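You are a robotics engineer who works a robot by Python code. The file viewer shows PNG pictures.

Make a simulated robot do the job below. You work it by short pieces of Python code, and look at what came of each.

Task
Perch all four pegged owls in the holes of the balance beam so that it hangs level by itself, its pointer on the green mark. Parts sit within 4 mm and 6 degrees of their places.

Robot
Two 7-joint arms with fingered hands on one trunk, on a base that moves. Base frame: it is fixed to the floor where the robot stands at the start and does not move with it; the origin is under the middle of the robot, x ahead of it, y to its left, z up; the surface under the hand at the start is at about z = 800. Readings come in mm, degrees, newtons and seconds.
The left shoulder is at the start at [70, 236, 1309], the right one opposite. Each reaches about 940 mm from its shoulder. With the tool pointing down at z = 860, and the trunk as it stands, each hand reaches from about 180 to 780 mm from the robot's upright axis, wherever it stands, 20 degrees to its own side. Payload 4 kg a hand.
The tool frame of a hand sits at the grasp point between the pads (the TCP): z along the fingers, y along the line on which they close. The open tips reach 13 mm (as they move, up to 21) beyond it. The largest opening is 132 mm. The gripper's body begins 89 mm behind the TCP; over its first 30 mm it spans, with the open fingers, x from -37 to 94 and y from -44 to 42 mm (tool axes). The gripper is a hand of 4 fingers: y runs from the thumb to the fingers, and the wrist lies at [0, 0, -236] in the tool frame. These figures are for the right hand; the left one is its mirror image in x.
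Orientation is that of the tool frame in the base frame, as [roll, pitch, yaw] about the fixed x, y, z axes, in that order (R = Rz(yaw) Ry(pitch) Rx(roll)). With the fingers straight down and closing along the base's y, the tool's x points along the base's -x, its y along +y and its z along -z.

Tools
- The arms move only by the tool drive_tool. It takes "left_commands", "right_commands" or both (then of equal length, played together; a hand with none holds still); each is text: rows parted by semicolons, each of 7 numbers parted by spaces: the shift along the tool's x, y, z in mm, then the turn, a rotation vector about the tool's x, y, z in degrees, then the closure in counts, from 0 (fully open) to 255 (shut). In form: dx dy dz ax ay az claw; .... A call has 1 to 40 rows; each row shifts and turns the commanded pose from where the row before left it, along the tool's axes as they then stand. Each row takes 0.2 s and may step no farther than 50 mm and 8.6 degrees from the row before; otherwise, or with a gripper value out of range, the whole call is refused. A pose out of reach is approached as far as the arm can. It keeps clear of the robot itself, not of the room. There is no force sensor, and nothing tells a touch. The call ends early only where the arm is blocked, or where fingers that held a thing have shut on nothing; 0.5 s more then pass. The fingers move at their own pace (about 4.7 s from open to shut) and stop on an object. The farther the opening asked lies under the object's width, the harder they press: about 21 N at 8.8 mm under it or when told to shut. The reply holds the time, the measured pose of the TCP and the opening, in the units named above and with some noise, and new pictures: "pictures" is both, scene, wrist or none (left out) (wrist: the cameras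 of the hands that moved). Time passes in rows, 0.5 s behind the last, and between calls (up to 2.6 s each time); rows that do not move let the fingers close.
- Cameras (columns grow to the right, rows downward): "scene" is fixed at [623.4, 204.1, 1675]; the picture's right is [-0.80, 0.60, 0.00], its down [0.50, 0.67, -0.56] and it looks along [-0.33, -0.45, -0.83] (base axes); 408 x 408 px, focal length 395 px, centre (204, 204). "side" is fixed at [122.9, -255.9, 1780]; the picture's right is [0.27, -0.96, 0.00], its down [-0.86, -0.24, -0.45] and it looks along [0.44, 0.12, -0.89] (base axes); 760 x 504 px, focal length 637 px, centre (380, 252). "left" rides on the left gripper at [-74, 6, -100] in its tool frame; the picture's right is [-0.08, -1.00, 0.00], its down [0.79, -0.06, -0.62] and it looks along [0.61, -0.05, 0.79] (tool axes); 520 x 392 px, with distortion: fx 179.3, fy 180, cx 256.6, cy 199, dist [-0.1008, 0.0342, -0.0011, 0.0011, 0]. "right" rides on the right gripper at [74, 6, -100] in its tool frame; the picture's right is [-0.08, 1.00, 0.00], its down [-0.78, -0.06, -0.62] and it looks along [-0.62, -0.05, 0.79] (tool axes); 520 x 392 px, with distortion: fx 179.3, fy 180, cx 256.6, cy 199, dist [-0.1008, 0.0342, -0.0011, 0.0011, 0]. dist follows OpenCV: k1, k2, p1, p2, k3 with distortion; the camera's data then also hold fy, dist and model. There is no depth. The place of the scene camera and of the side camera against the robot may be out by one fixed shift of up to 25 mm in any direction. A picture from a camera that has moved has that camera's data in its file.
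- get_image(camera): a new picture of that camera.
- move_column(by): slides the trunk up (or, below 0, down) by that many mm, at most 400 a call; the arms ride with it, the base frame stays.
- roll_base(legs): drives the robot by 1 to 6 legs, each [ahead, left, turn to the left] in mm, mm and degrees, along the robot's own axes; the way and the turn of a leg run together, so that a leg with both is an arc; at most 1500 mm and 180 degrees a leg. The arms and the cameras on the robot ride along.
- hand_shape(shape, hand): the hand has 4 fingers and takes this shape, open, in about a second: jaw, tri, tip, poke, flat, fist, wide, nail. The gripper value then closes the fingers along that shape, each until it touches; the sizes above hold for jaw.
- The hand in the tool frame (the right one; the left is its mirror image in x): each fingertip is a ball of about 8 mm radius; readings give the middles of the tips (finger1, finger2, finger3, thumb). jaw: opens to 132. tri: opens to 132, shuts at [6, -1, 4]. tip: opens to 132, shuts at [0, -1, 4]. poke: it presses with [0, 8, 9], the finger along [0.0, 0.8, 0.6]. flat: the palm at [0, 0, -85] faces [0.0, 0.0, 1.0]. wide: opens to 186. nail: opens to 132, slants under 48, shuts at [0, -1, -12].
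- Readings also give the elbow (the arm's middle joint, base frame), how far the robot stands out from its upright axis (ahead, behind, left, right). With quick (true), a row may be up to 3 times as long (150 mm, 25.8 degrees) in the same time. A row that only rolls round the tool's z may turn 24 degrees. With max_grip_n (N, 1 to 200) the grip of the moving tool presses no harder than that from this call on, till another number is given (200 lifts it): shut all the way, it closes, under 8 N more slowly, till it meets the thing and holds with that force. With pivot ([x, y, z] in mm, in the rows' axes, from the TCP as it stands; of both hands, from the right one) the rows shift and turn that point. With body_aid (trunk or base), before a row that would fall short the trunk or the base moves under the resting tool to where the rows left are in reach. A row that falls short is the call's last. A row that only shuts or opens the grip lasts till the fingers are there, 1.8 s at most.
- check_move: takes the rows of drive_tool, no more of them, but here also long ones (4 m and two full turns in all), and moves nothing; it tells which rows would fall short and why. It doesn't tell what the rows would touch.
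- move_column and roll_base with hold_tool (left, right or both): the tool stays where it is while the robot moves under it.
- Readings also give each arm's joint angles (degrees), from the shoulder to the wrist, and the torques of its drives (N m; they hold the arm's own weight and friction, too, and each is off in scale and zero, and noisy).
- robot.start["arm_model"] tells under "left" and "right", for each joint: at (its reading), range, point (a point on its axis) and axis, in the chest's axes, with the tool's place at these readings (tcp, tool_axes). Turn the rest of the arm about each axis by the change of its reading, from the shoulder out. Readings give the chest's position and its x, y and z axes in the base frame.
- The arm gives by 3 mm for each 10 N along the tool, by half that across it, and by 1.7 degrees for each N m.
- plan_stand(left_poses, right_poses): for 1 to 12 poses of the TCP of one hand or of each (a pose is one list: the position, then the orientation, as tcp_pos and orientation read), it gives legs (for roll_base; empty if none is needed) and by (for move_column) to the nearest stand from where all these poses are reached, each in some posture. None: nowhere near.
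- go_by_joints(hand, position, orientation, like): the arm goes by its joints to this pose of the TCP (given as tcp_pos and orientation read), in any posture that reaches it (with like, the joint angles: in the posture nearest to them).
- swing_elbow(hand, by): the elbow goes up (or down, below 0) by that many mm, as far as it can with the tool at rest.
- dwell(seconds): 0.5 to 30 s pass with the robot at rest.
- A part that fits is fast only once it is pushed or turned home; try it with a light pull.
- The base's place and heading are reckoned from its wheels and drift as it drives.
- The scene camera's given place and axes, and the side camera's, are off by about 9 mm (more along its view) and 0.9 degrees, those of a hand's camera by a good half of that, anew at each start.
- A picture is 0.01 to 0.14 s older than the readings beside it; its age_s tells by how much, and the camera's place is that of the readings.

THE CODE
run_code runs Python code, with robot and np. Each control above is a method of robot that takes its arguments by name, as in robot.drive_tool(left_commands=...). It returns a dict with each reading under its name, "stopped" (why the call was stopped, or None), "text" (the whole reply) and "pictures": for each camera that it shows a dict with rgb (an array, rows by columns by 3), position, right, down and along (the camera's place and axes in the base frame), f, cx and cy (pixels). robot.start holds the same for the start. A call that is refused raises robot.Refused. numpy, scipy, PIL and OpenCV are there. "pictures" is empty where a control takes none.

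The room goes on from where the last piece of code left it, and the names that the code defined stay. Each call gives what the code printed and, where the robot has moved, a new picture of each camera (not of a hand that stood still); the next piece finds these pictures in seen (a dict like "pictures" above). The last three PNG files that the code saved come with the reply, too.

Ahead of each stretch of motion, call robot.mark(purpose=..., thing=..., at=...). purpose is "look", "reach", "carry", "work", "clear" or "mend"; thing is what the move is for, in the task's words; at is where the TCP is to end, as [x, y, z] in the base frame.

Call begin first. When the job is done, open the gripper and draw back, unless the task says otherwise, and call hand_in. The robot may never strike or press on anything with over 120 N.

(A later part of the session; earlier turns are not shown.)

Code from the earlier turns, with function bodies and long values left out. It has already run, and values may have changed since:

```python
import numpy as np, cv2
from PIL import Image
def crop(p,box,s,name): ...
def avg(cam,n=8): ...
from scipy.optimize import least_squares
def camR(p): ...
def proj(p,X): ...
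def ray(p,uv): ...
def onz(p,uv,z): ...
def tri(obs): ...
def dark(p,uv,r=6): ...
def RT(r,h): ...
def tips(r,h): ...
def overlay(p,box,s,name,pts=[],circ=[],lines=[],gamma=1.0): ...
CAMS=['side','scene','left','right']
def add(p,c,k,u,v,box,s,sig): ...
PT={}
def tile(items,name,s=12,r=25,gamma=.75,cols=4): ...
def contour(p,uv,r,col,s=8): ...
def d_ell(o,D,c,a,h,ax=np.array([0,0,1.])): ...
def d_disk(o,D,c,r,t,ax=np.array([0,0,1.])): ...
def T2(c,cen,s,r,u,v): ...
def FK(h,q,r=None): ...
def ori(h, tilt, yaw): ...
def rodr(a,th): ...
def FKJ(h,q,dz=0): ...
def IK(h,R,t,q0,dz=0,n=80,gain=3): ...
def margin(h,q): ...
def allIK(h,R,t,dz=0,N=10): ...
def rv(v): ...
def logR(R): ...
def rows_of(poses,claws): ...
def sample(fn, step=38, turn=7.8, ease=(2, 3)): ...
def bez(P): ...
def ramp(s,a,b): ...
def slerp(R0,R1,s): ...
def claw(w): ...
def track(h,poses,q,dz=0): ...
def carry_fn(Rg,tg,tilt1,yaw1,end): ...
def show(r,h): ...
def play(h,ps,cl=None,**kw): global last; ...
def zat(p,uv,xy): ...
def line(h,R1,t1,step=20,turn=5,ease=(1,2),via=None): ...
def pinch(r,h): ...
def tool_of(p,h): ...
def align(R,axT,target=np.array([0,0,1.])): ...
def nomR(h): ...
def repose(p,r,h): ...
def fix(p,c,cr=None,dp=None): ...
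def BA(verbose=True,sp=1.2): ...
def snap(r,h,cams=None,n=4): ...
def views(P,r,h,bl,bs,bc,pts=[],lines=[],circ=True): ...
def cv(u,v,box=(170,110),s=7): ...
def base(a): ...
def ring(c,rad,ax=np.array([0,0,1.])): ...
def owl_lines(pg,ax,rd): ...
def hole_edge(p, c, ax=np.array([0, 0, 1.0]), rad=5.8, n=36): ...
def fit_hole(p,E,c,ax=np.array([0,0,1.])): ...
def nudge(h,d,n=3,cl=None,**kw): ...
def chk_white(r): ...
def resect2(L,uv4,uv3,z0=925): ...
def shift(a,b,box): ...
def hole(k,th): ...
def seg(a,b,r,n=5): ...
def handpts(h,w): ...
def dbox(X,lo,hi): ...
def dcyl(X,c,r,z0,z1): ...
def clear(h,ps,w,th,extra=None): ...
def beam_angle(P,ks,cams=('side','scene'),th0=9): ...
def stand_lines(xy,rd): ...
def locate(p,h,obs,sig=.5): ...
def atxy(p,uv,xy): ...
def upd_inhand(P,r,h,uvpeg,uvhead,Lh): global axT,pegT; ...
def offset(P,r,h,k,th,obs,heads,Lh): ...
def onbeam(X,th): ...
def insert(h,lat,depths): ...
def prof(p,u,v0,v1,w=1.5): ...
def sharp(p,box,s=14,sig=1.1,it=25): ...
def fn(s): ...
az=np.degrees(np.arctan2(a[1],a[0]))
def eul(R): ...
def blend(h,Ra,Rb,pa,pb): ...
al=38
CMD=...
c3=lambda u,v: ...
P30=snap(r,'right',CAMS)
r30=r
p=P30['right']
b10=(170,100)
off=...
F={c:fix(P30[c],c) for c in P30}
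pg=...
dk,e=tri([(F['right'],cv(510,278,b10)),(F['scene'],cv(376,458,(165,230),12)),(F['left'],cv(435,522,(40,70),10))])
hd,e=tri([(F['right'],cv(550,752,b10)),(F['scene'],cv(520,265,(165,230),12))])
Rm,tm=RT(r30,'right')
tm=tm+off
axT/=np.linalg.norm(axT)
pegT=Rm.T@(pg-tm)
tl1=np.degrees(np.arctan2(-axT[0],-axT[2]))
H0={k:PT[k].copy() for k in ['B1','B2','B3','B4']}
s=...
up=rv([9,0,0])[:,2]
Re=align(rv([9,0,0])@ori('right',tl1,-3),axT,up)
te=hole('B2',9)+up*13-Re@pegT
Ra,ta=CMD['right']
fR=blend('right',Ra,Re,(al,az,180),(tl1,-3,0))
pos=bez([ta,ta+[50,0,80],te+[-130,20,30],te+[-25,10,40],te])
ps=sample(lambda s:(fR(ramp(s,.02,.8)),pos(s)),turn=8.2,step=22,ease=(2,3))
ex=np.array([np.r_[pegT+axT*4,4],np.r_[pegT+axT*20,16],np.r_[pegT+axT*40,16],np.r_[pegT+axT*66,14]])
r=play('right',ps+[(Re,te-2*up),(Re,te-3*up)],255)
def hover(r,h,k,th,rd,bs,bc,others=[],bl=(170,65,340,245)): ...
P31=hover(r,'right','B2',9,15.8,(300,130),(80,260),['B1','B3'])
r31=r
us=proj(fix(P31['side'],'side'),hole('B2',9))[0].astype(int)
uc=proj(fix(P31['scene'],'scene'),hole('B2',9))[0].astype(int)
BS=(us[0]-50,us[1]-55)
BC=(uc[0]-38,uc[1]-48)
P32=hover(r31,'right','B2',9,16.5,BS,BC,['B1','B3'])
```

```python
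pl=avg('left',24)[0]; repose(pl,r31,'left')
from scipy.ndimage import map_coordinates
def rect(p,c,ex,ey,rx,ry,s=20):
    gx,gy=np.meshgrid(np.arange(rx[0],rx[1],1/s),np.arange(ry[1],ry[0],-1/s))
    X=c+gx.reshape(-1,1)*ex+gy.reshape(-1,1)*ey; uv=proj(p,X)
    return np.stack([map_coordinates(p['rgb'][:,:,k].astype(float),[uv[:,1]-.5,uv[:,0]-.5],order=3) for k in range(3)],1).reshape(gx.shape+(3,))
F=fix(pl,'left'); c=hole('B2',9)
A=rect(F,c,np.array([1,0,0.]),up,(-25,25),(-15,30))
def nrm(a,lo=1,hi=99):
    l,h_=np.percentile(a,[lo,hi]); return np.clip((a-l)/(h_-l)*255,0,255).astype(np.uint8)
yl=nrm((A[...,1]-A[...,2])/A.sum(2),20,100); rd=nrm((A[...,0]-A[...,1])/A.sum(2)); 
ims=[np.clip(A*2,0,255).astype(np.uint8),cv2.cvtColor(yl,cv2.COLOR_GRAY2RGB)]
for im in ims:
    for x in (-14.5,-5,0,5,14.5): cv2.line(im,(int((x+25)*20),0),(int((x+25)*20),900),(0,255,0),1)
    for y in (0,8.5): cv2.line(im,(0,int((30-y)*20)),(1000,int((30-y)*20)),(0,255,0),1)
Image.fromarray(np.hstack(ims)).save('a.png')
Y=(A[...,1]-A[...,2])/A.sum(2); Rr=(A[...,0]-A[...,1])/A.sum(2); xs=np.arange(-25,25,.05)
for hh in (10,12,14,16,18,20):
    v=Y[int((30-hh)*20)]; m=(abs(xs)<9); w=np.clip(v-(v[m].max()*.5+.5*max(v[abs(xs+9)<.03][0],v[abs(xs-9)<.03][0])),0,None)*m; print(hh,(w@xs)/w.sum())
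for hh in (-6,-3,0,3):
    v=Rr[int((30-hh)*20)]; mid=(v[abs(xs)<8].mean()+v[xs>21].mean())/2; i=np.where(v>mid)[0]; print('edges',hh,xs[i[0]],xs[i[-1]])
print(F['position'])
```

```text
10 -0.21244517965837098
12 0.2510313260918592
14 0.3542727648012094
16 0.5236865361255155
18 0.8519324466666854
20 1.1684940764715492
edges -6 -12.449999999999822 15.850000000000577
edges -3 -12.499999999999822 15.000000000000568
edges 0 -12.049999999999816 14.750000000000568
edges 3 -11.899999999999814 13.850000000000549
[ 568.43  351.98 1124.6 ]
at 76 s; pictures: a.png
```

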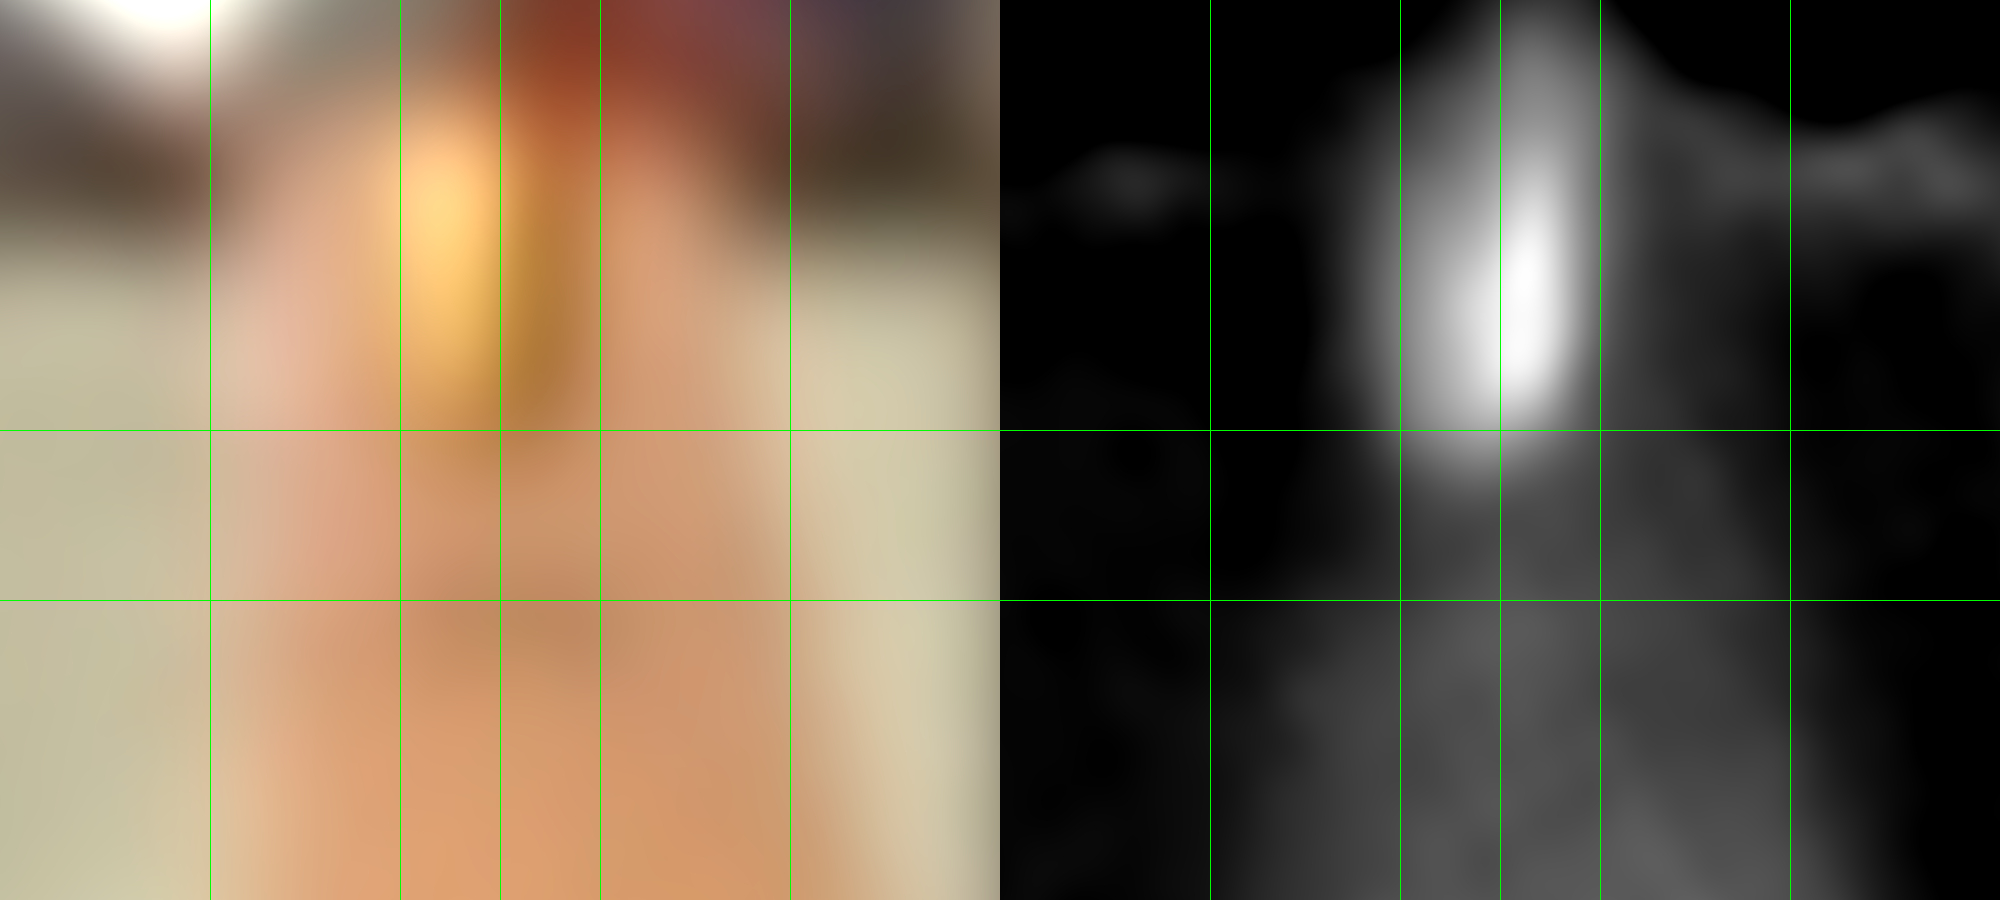

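```python
def plot(curves,xs,name,lo=20,hi=140,W=1500,H=800):
    im=np.full((H,W,3),255,np.uint8); X=((xs-xs[0])/(xs[-1]-xs[0])*(W-1))
    for x in range(int(xs[0]),int(xs[-1])+1):
        u=int((x-xs[0])/(xs[-1]-xs[0])*(W-1)); cv2.line(im,(u,0),(u,H),(150,150,150) if x%5==0 else (230,230,230),1)
        if x%5==0: cv2.putText(im,str(x),(u+2,15),0,.5,(0,0,0))
    for v,col,th in curves: cv2.polylines(im,[np.stack([X,H-(v-lo)/(hi-lo)*H],1).astype(np.int32)],False,col,th)
    Image.fromarray(im).save(name)
cols=[(255,0,0),(0,160,0),(0,0,255)]
def rowp(A,h0,h1): return A[int((30-h1)*20):int((30-h0)*20)].mean(0)
a=rowp(A,11,14); b=rowp(A,-3,1); d=rowp(A,4,5)
plot([(a[:,k],cols[k],3) for k in range(3)]+[(b[:,k],cols[k],1) for k in range(3)],xs,'a.png',20,130)
```

```text
at 76 s; pictures: a.png
```

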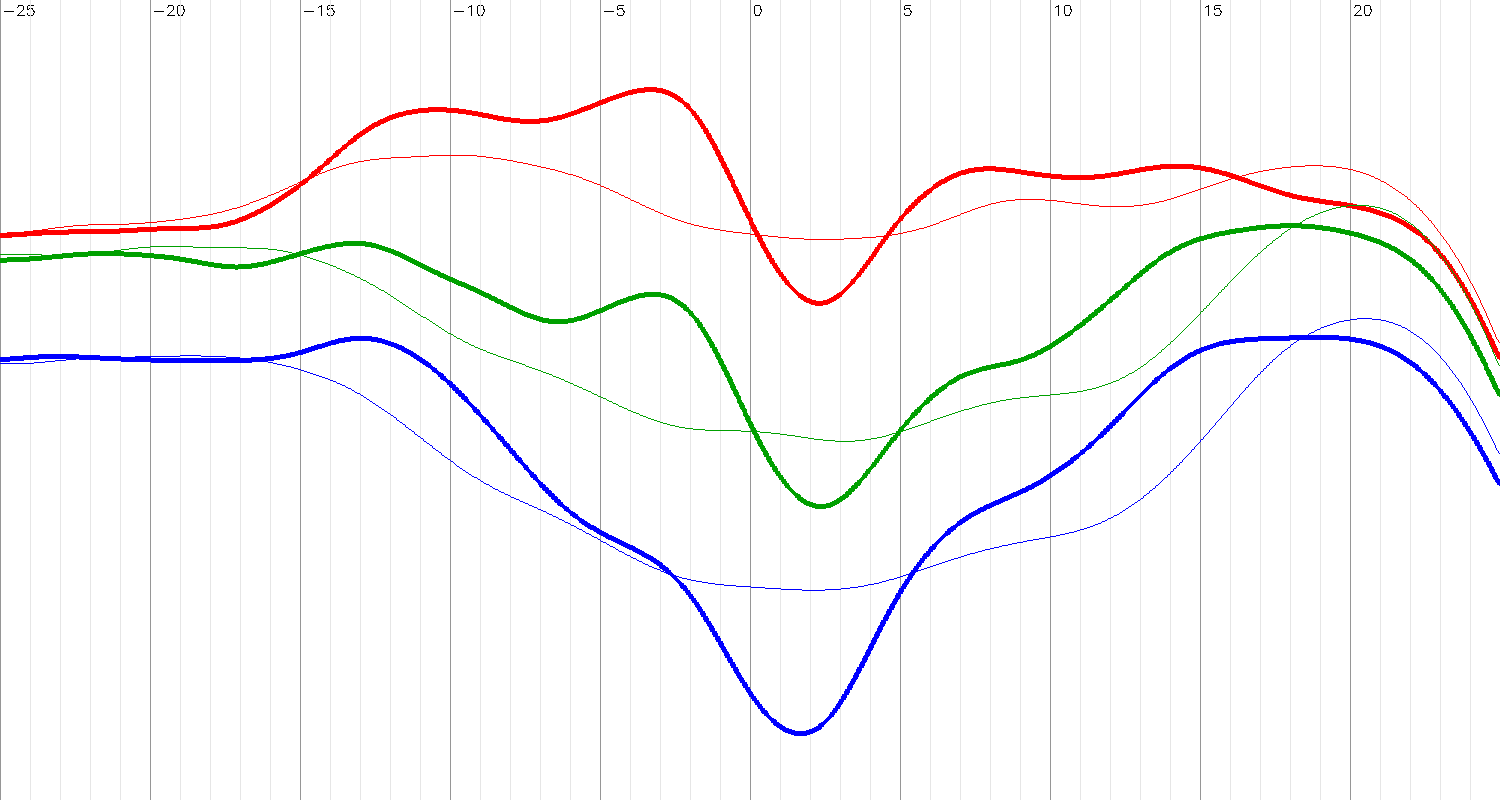

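```python
robot.mark(purpose='carry',thing='red owl',at=[float(v) for v in (CMD['right'][1]+np.array([1.3,0,0])-up*26)])
r33=nudge('right',np.array([1.3,0,0])-up*6.8,n=3)
P33=hover(r33,'right','B2',9,16.5,BS,BC,['B1','B3'])
print(beam_angle(P33,['B3'],['side'],9))
def leftview(r,k,th,name='c.png',hs=(5,8),hb=(-6,-4)):
    pl=avg('left',16)[0]; repose(pl,r31,'left'); F=fix(pl,'left'); c=hole(k,th); up=rv([th,0,0])[:,2]
    A=rect(F,c,np.array([1,0,0.]),up,(-25,25),(-15,30)); im=np.clip(A*2,0,255).astype(np.uint8)
    for x in (-15,-5,0,5,15): cv2.line(im,(int((x+25)*20),0),(int((x+25)*20),900),(0,255,0),1)
    for y in (0,10): cv2.line(im,(0,int((30-y)*20)),(1000,int((30-y)*20)),(0,255,0),1)
    a=rowp(A,*hs); b=rowp(A,*hb)
    plot([(a[:,k],cols[k],3) for k in range(3)]+[(b[:,k],cols[k],1) for k in range(3)],xs,'/tmp/pp.bmp',20,130,1000,600)
    Image.fromarray(np.vstack([im,np.array(Image.open('/tmp/pp.bmp'))])).save(name); return A
A33=leftview(r33,'B2',9)
```

```text
None t 76.6 [578.4, -87.5, 997.1] [163.9, 52.6, 163.8] w 16.4
 tips [[22.8, 77.2, 4.8], [-0.3, 14.6, 5.2], [-23.7, 78.3, 3.8], [0.8, -19.2, 2.8]]
 q [11.8, 24.5, -54.8, 111.2, 40.9, -57.9, -62.0] tau [7.32, 1.1, 4.24, 9.82, 0.39, 0.88, 0.04] chest [5.3, 1.7, 1418.1] [0.1, -0.5, -0.3]
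 err [-0.28 -0.54 -0.13] [-0.19  0.1  -0.23]
given-read [0.05 0.49 0.42]
peg [582.11 -80.31 937.5 ] hole [581.16 -79.05 934.51]
boxes (np.int64(211), np.int64(86)) (np.int64(143), np.int64(149))
[('side', 'B3', 8.96, array([0.02, 0.1 ]))]
at 77 s; pictures: scene, right, side, a.png, b.png, c.png
```

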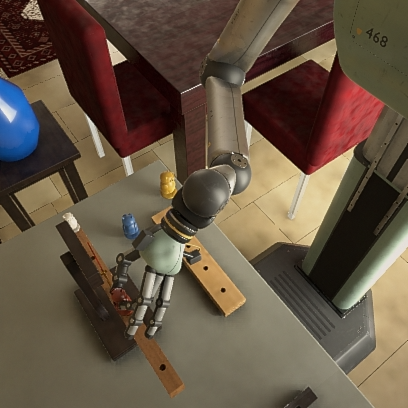

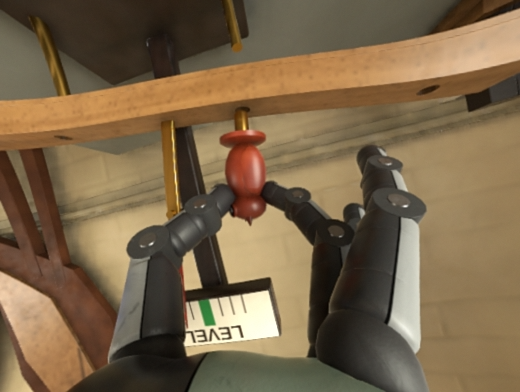

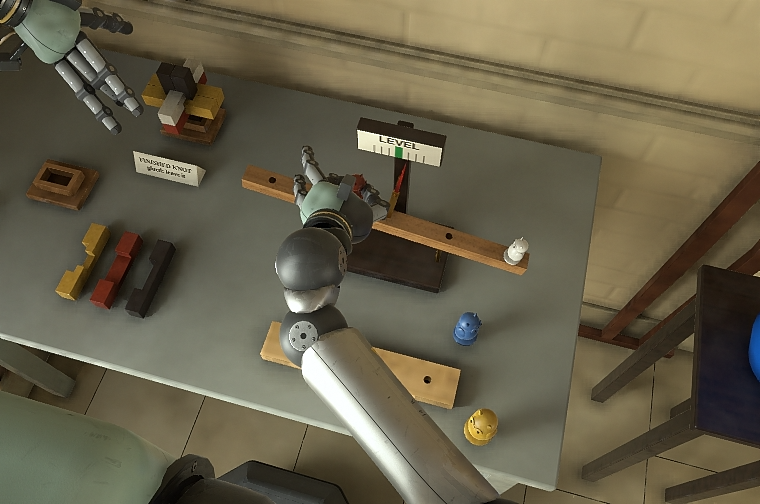

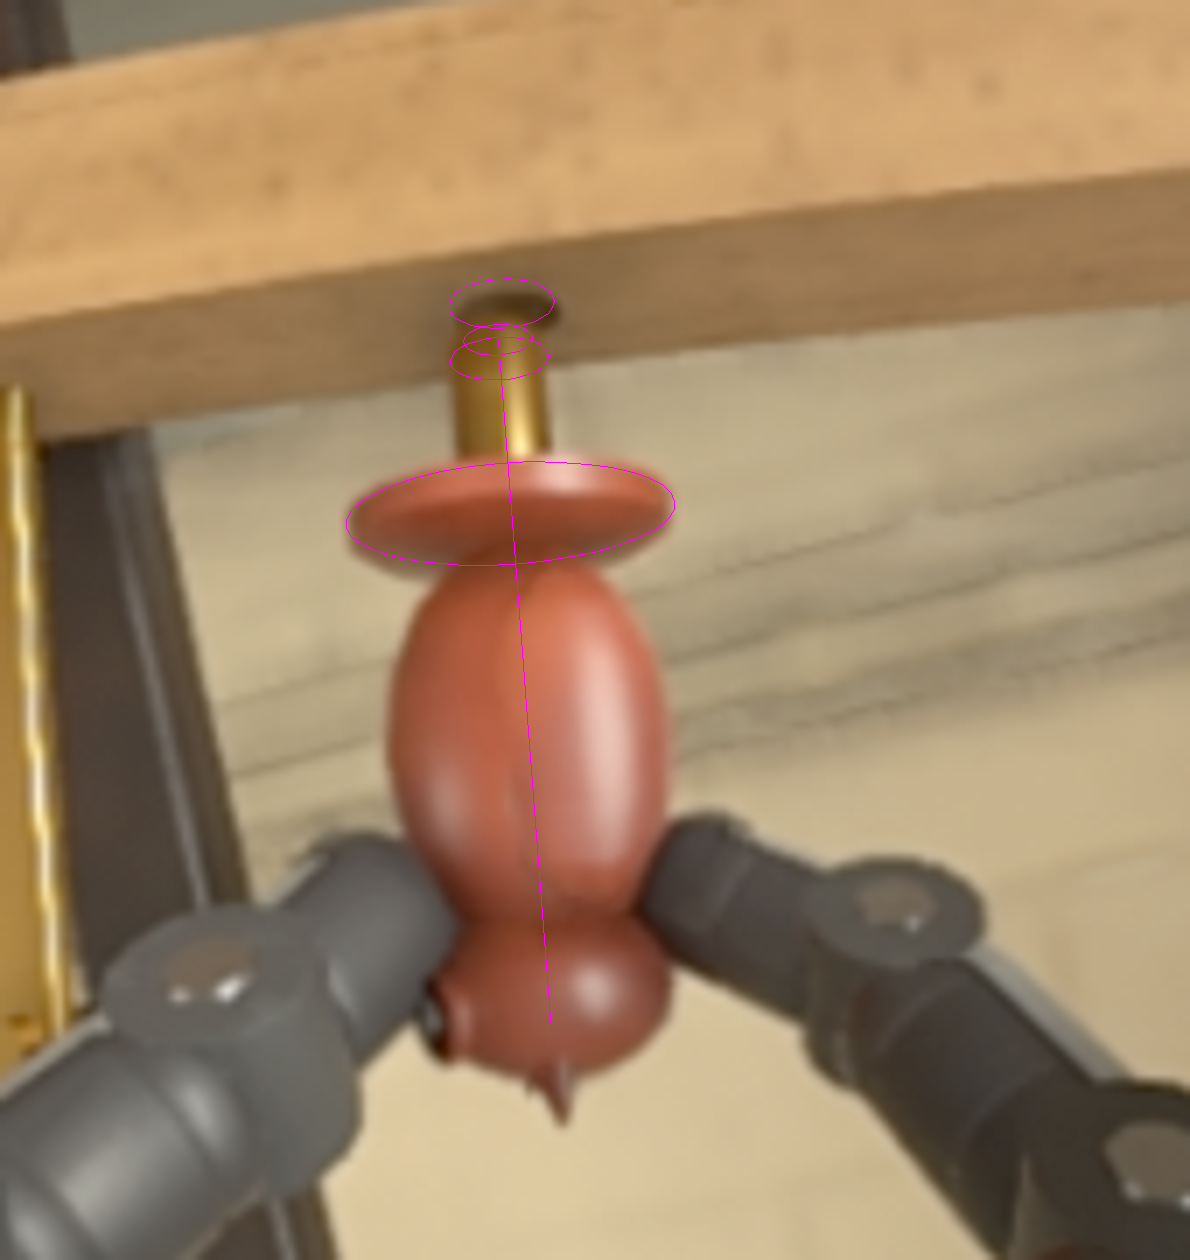

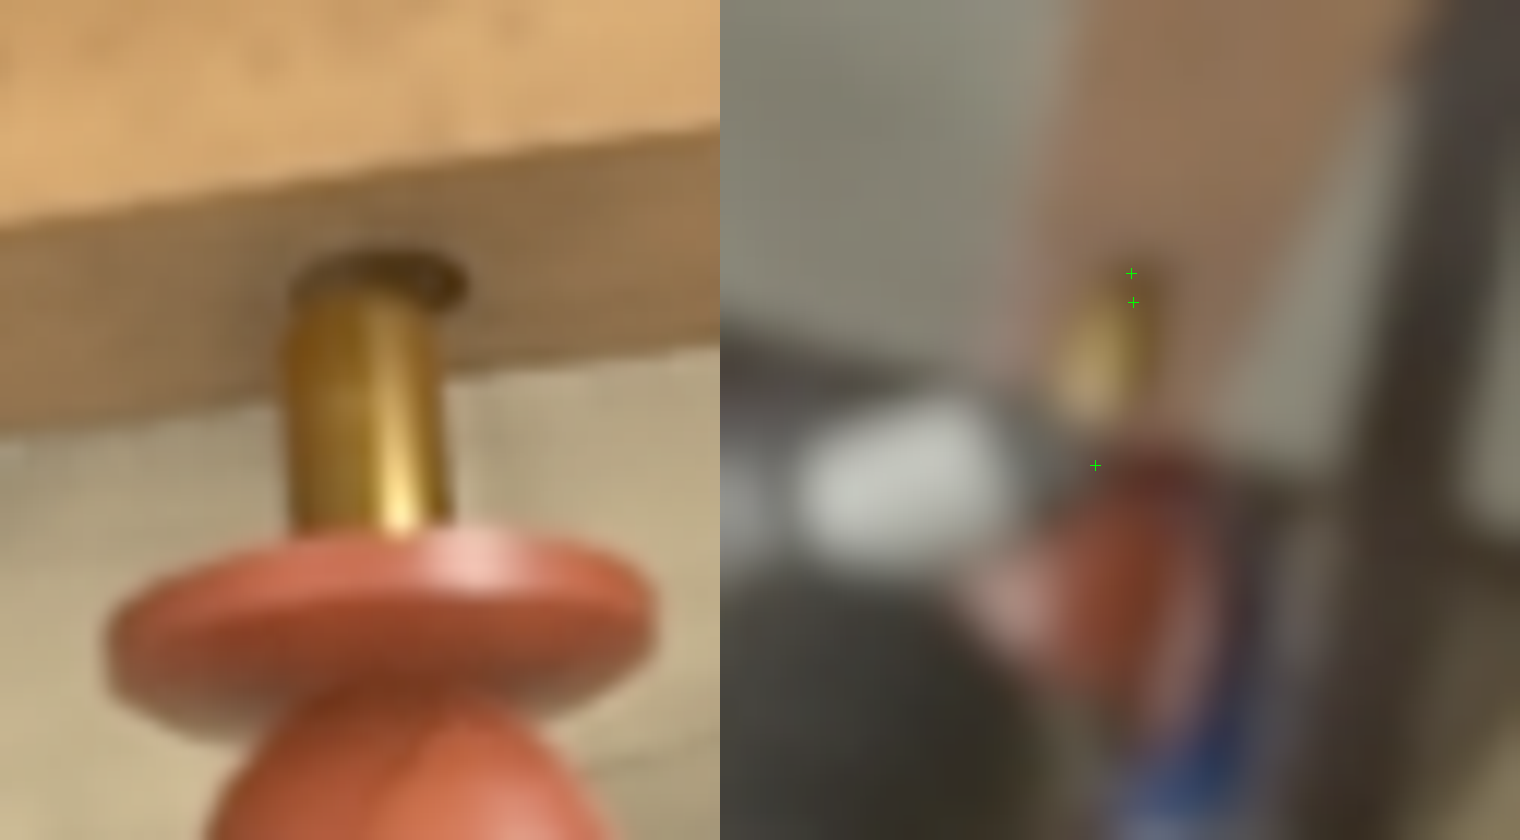

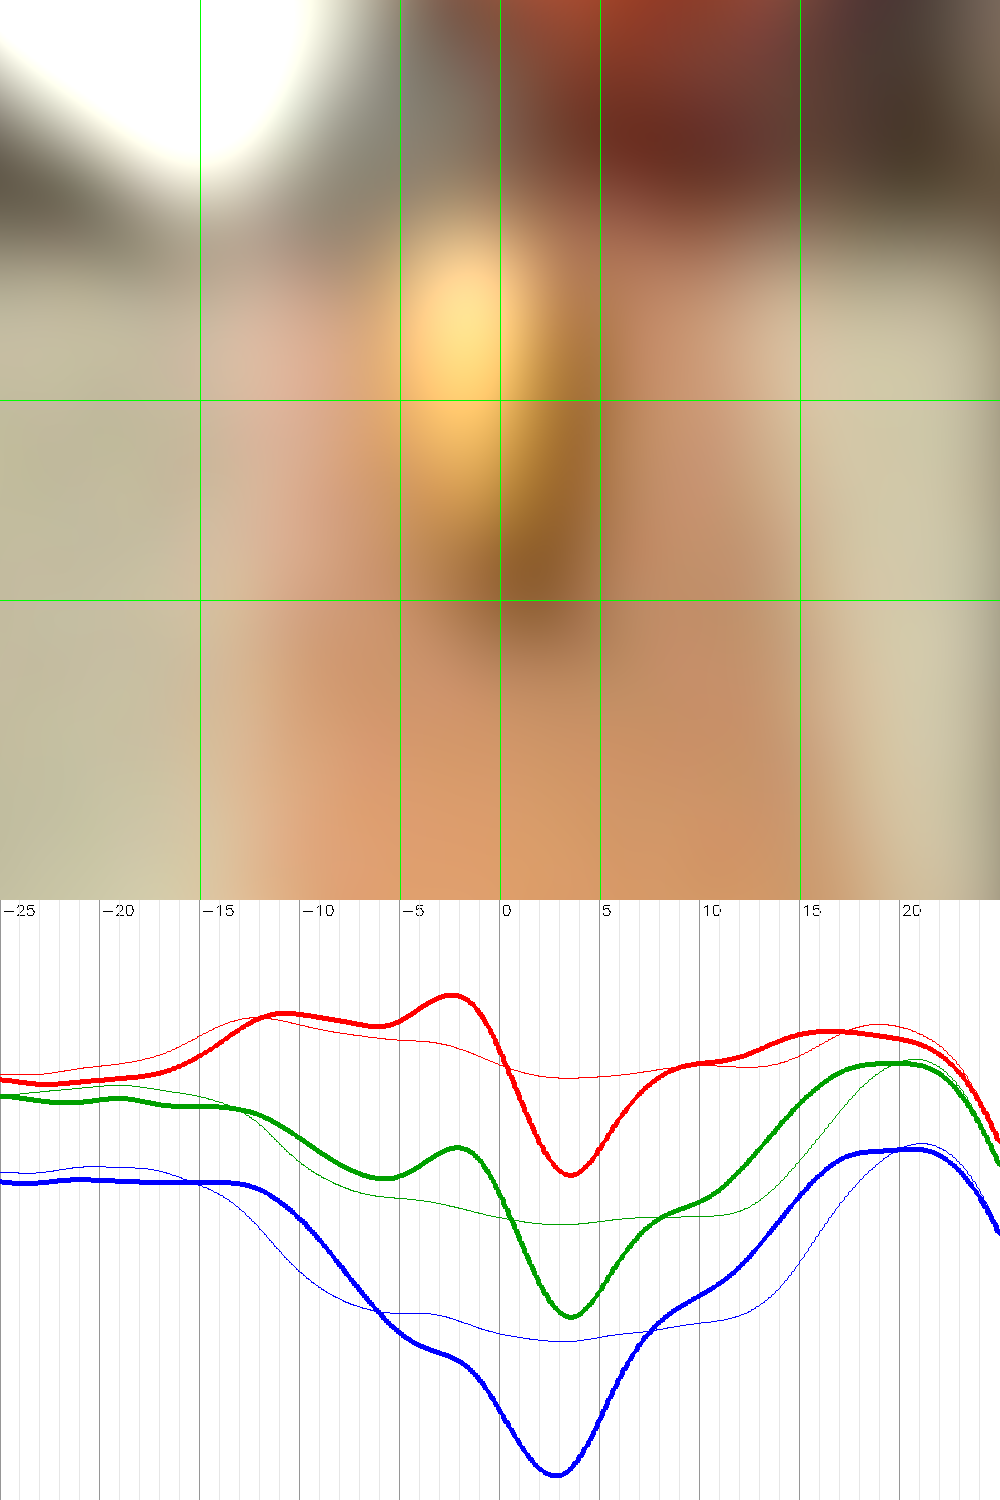

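```python
ey=rv([9,0,0])[:,1]
r34=nudge('right',np.array([.3,0,0])+ey*1.4-up*0.7,n=2)
def mouth(r,h,k,th,others=['B3'],name='b.png'):
    R,t=RT(r,h); p=avg(h,6)[0]; repose(p,r,h); u=proj(fix(p,h),t+R@pegT)[0].astype(int)
    a=overlay(p,(u[0]-30,u[1]-20,u[0]+30,u[1]+30),20,None,gamma=.7); Image.fromarray(a).save(name)
    P={'side':avg('side',4)[0],h:p}; print(beam_angle(P,others,['side'],th),'box',u[0]-30,u[1]-20); return P
P34=mouth(r34,'right','B2',9); A34=leftview(r34,'B2',9)
```

```text
None t 77.5 [578.4, -84.8, 996.2] [163.9, 52.6, 163.8] w 16.4
 tips [[22.8, 77.2, 4.8], [-0.3, 14.6, 5.2], [-23.7, 78.3, 3.8], [0.8, -19.2, 2.8]]
 q [12.0, 24.2, -54.9, 110.9, 41.0, -58.0, -62.1] tau [7.87, 0.05, 4.22, 9.46, 0.4, 1.03, 0.05] chest [5.2, 1.7, 1418.1] [0.1, -0.5, -0.3]
 err [-0.58  0.67 -0.56] [-0.19  0.1  -0.23]
[('side', 'B3', 8.96, array([0.02, 0.09]))] box 211 93
at 77 s; pictures: scene, side, b.png, c.png
```

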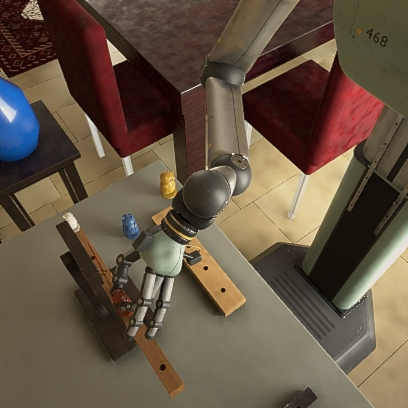

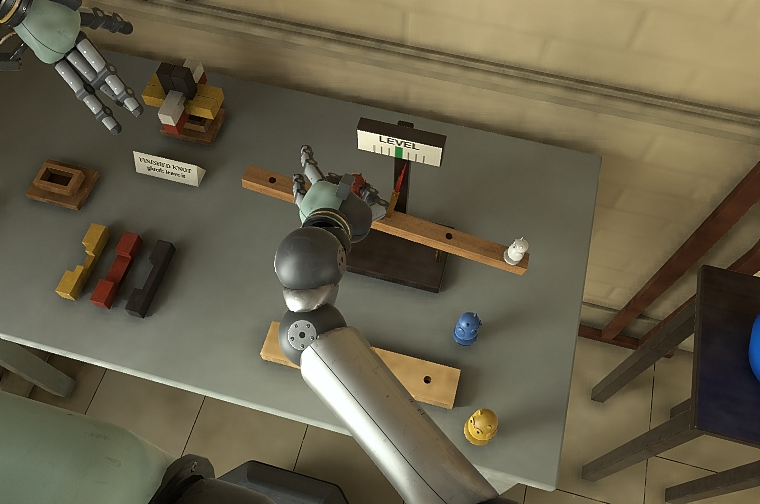

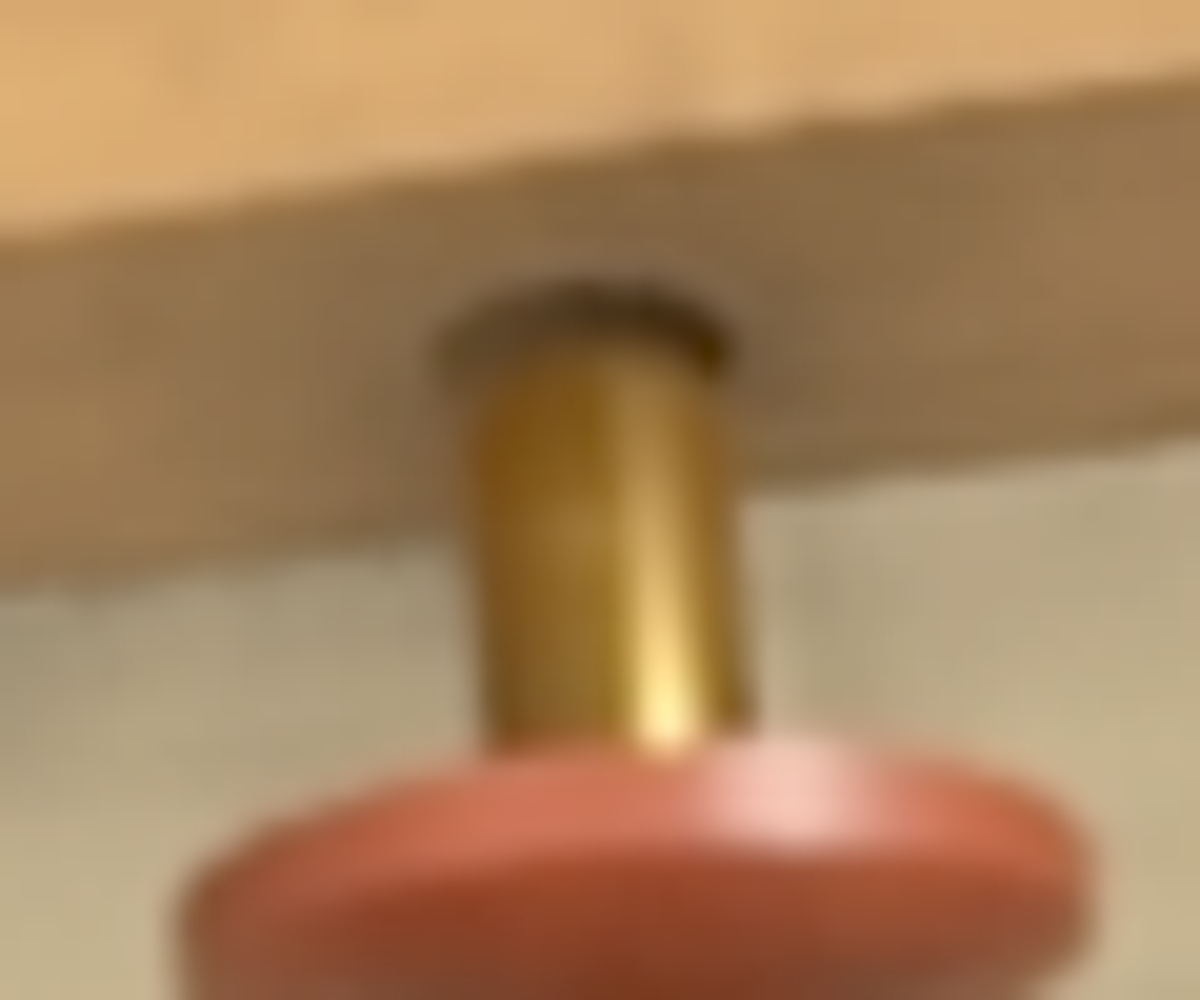

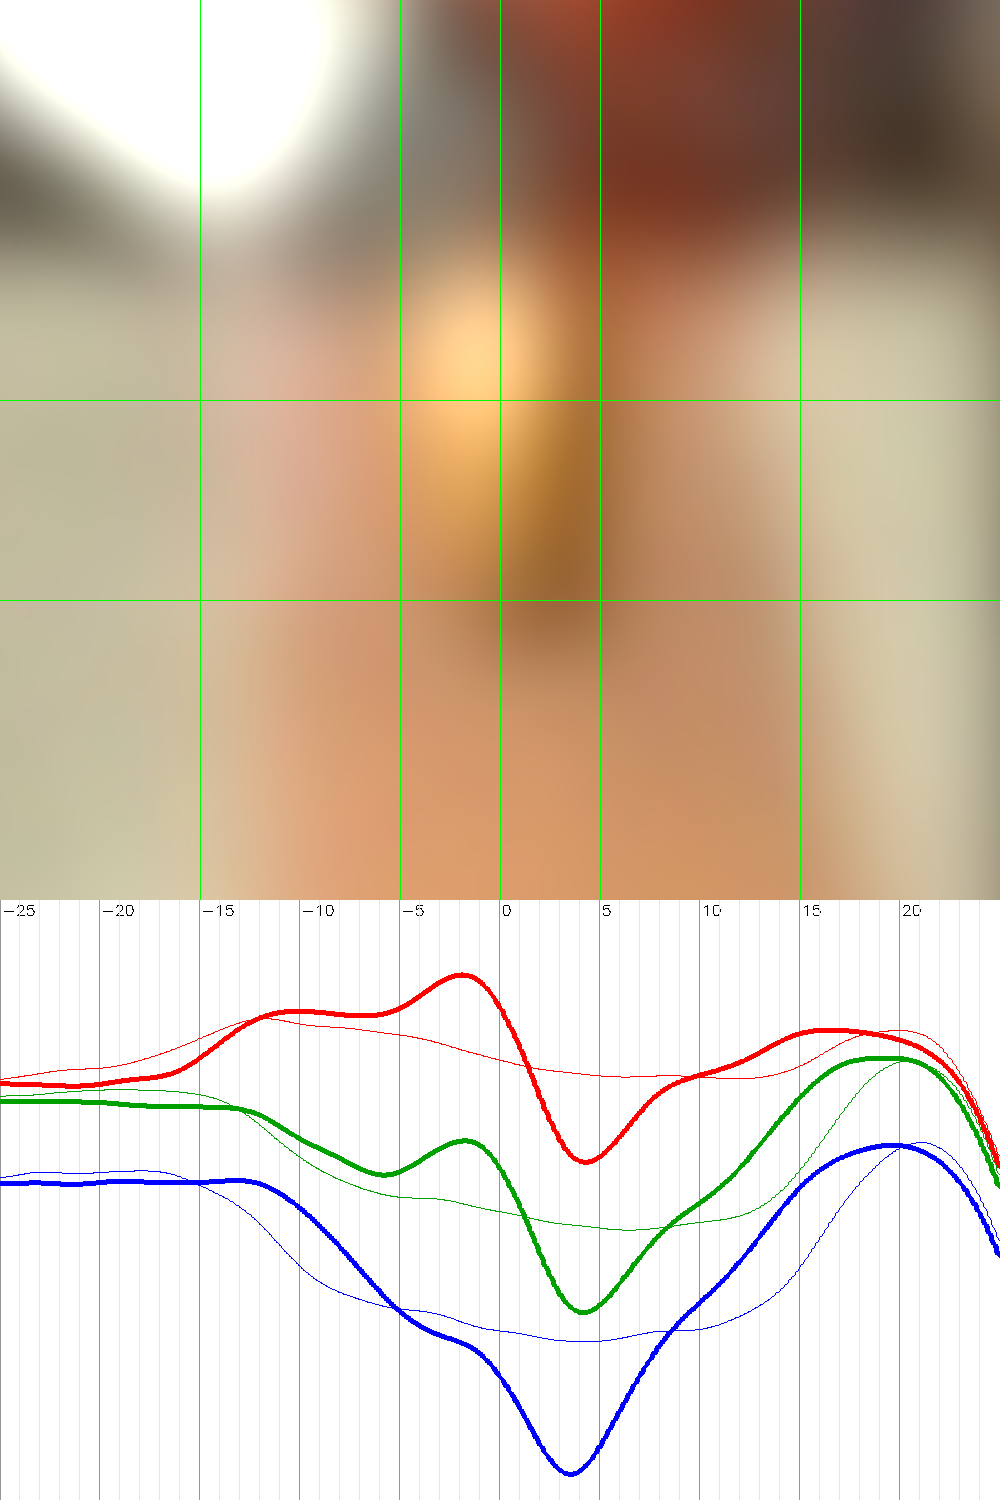

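```python
r35=nudge('right',np.array([-.1,0,0])-ey*.2-up*4.5,n=3)
P35=mouth(r35,'right','B2',9); A35=leftview(r35,'B2',9,hs=(3,6))
```

```text
None t 78.5 [579.1, -85.3, 992.5] [163.9, 52.6, 163.8] w 16.4
 tips [[22.8, 77.2, 4.8], [-0.3, 14.6, 5.2], [-23.7, 78.3, 3.8], [0.8, -19.2, 2.8]]
 q [11.7, 24.2, -54.9, 110.4, 40.8, -57.4, -61.8] tau [7.13, 0.63, 4.22, 10.22, 0.36, 1.07, 0.05] chest [5.3, 1.8, 1418.1] [0.1, -0.5, -0.3]
 err [ 0.22 -0.34  0.21] [-0.19  0.1  -0.23]
[('side', 'B3', 8.96, array([0.02, 0.1 ]))] box 211 93
at 78 s; pictures: scene, right, side, b.png, c.png
```

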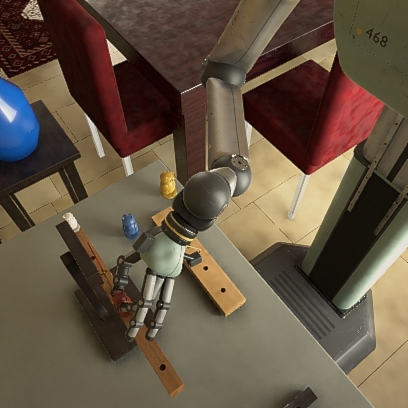

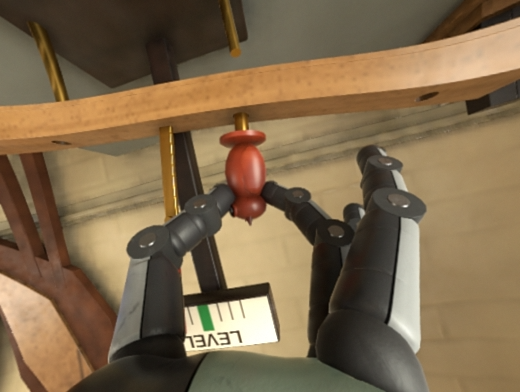

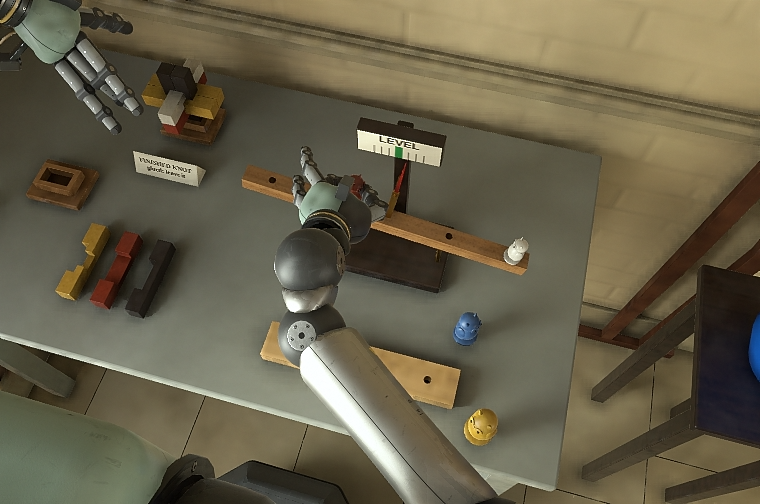

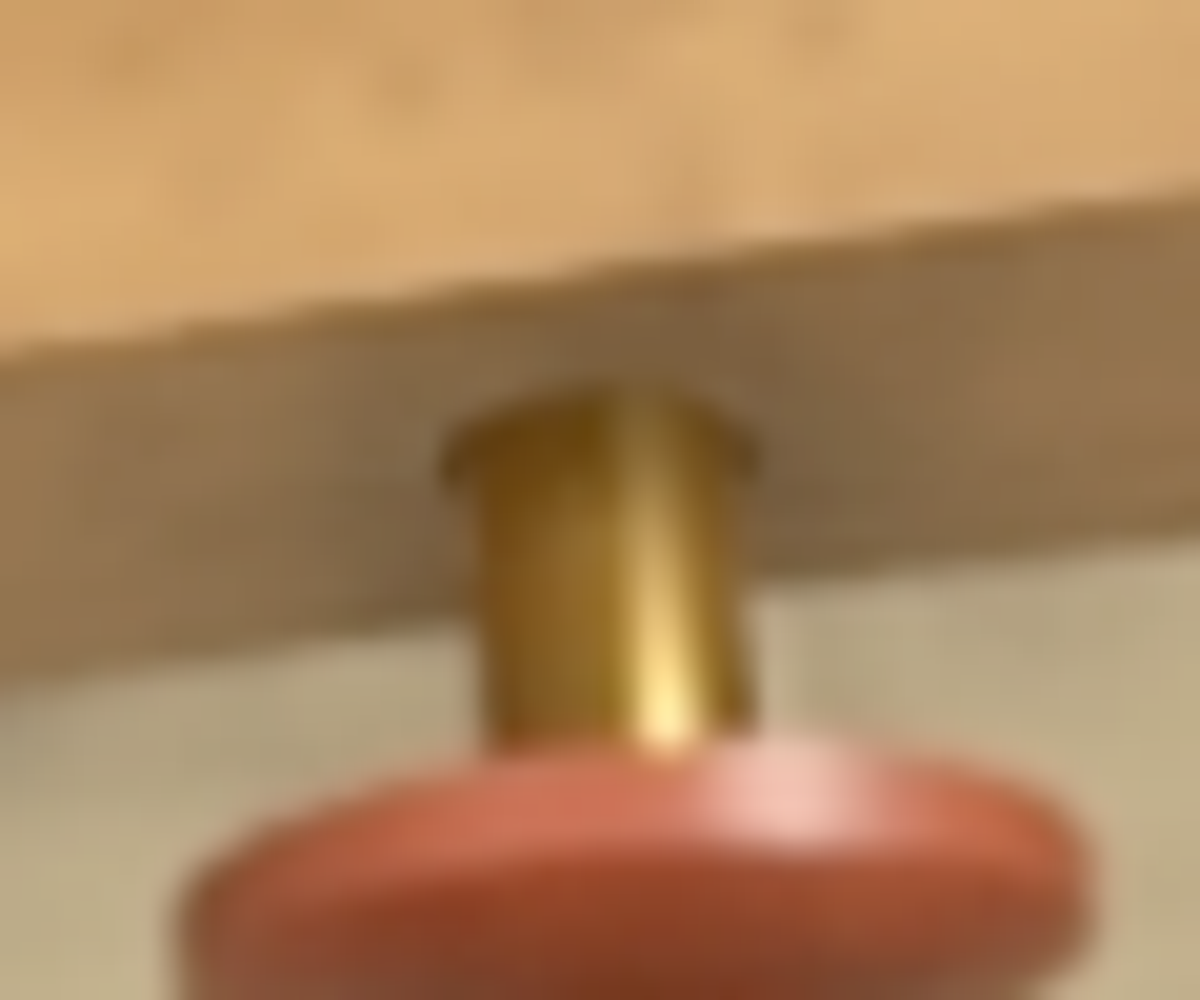

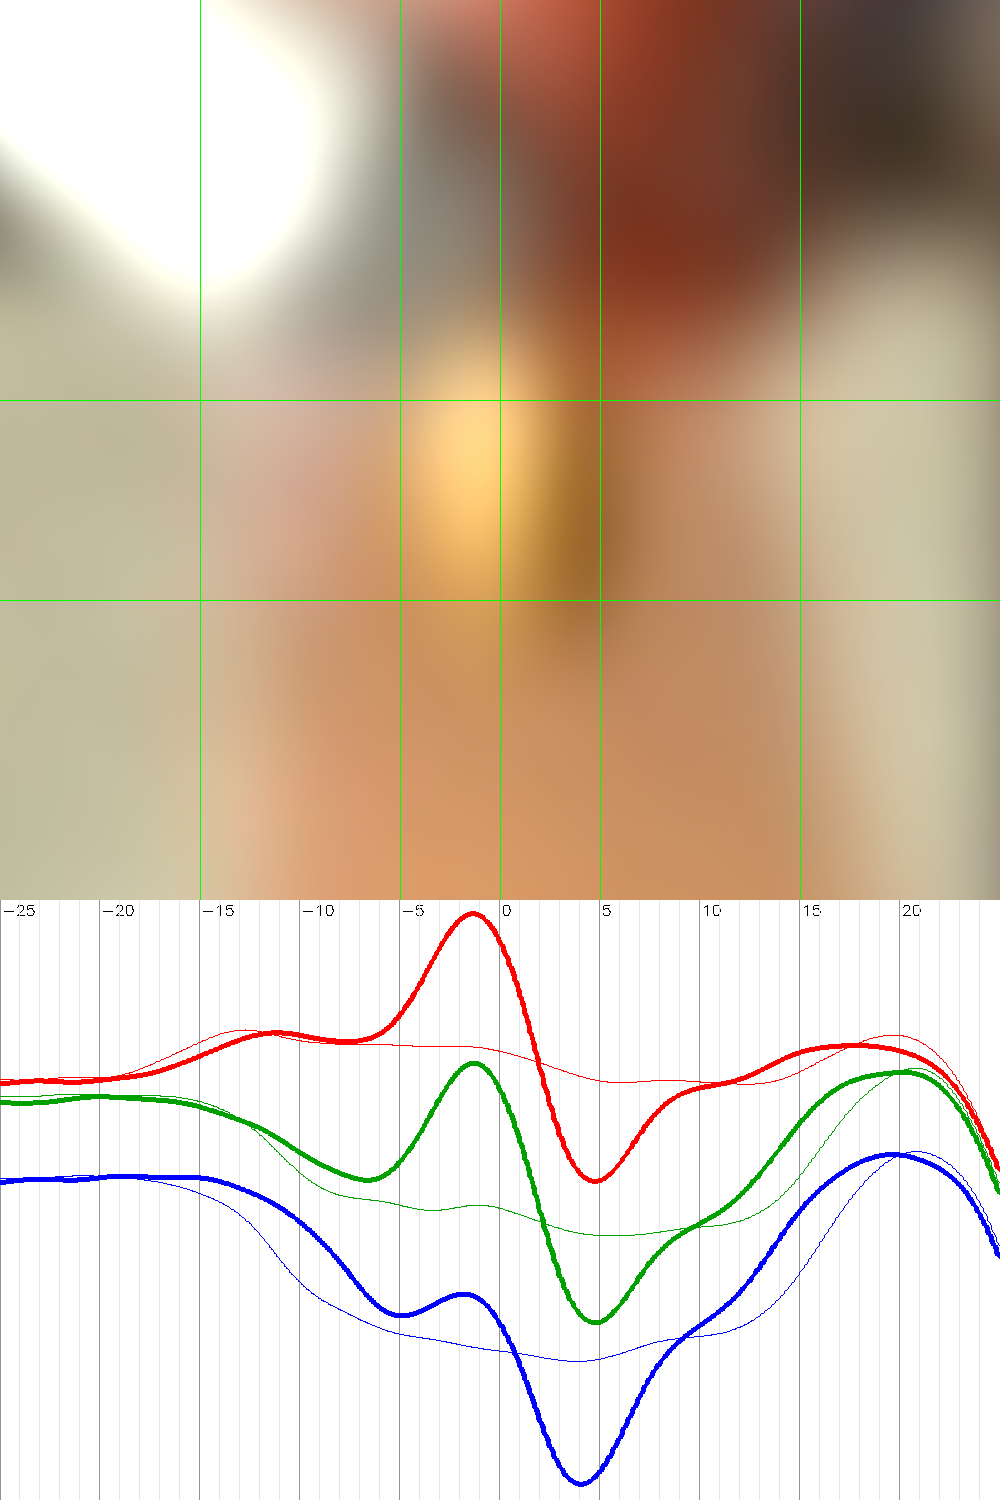

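```python
r36=nudge('right',-ey*.1-up*5,n=2)
ba=beam_angle({'side':avg('side',3)[0]},['B3'],['side'],9); print(ba)
if abs(ba[0][2]-8.96)<.6:
    r36=nudge('right',-up*8.5,n=3)
P36=mouth(r36,'right','B2',9); A36=leftview(r36,'B2',9,hs=(3,6))
```

```text
None t 79.1 [579.2, -83.4, 987.8] [163.8, 52.6, 163.8] w 16.4
 tips [[22.8, 77.2, 4.8], [-0.3, 14.6, 5.2], [-23.7, 78.3, 3.8], [0.8, -19.2, 2.8]]
 q [11.5, 24.0, -55.0, 109.6, 40.5, -56.6, -61.3] tau [7.13, 0.01, 4.11, 9.82, 0.55, 1.05, 0.03] chest [5.3, 1.8, 1418.1] [0.1, -0.5, -0.3]
 err [0.32 0.88 0.47] [-0.13  0.08 -0.15]
[('side', 'B3', 8.97, array([0.02, 0.1 ]))]
None t 80.0 [578.9, -84.0, 980.8] [163.9, 52.6, 163.8] w 16.4
 tips [[22.8, 77.2, 4.8], [-0.3, 14.6, 5.2], [-23.7, 78.3, 3.8], [0.8, -19.2, 2.8]]
 q [11.2, 23.8, -55.1, 108.6, 40.0, -55.5, -60.7] tau [7.14, 0.88, 4.19, 9.84, 0.45, 1.04, 0.04] chest [5.3, 1.8, 1418.1] [0.1, -0.5, -0.3]
 err [ 0.02 -1.05  1.86] [-0.19  0.1  -0.23]
[('side', 'B3', 8.98, array([0.02, 0.1 ]))] box 211 93
at 80 s; pictures: scene, right, side, b.png, c.png
```

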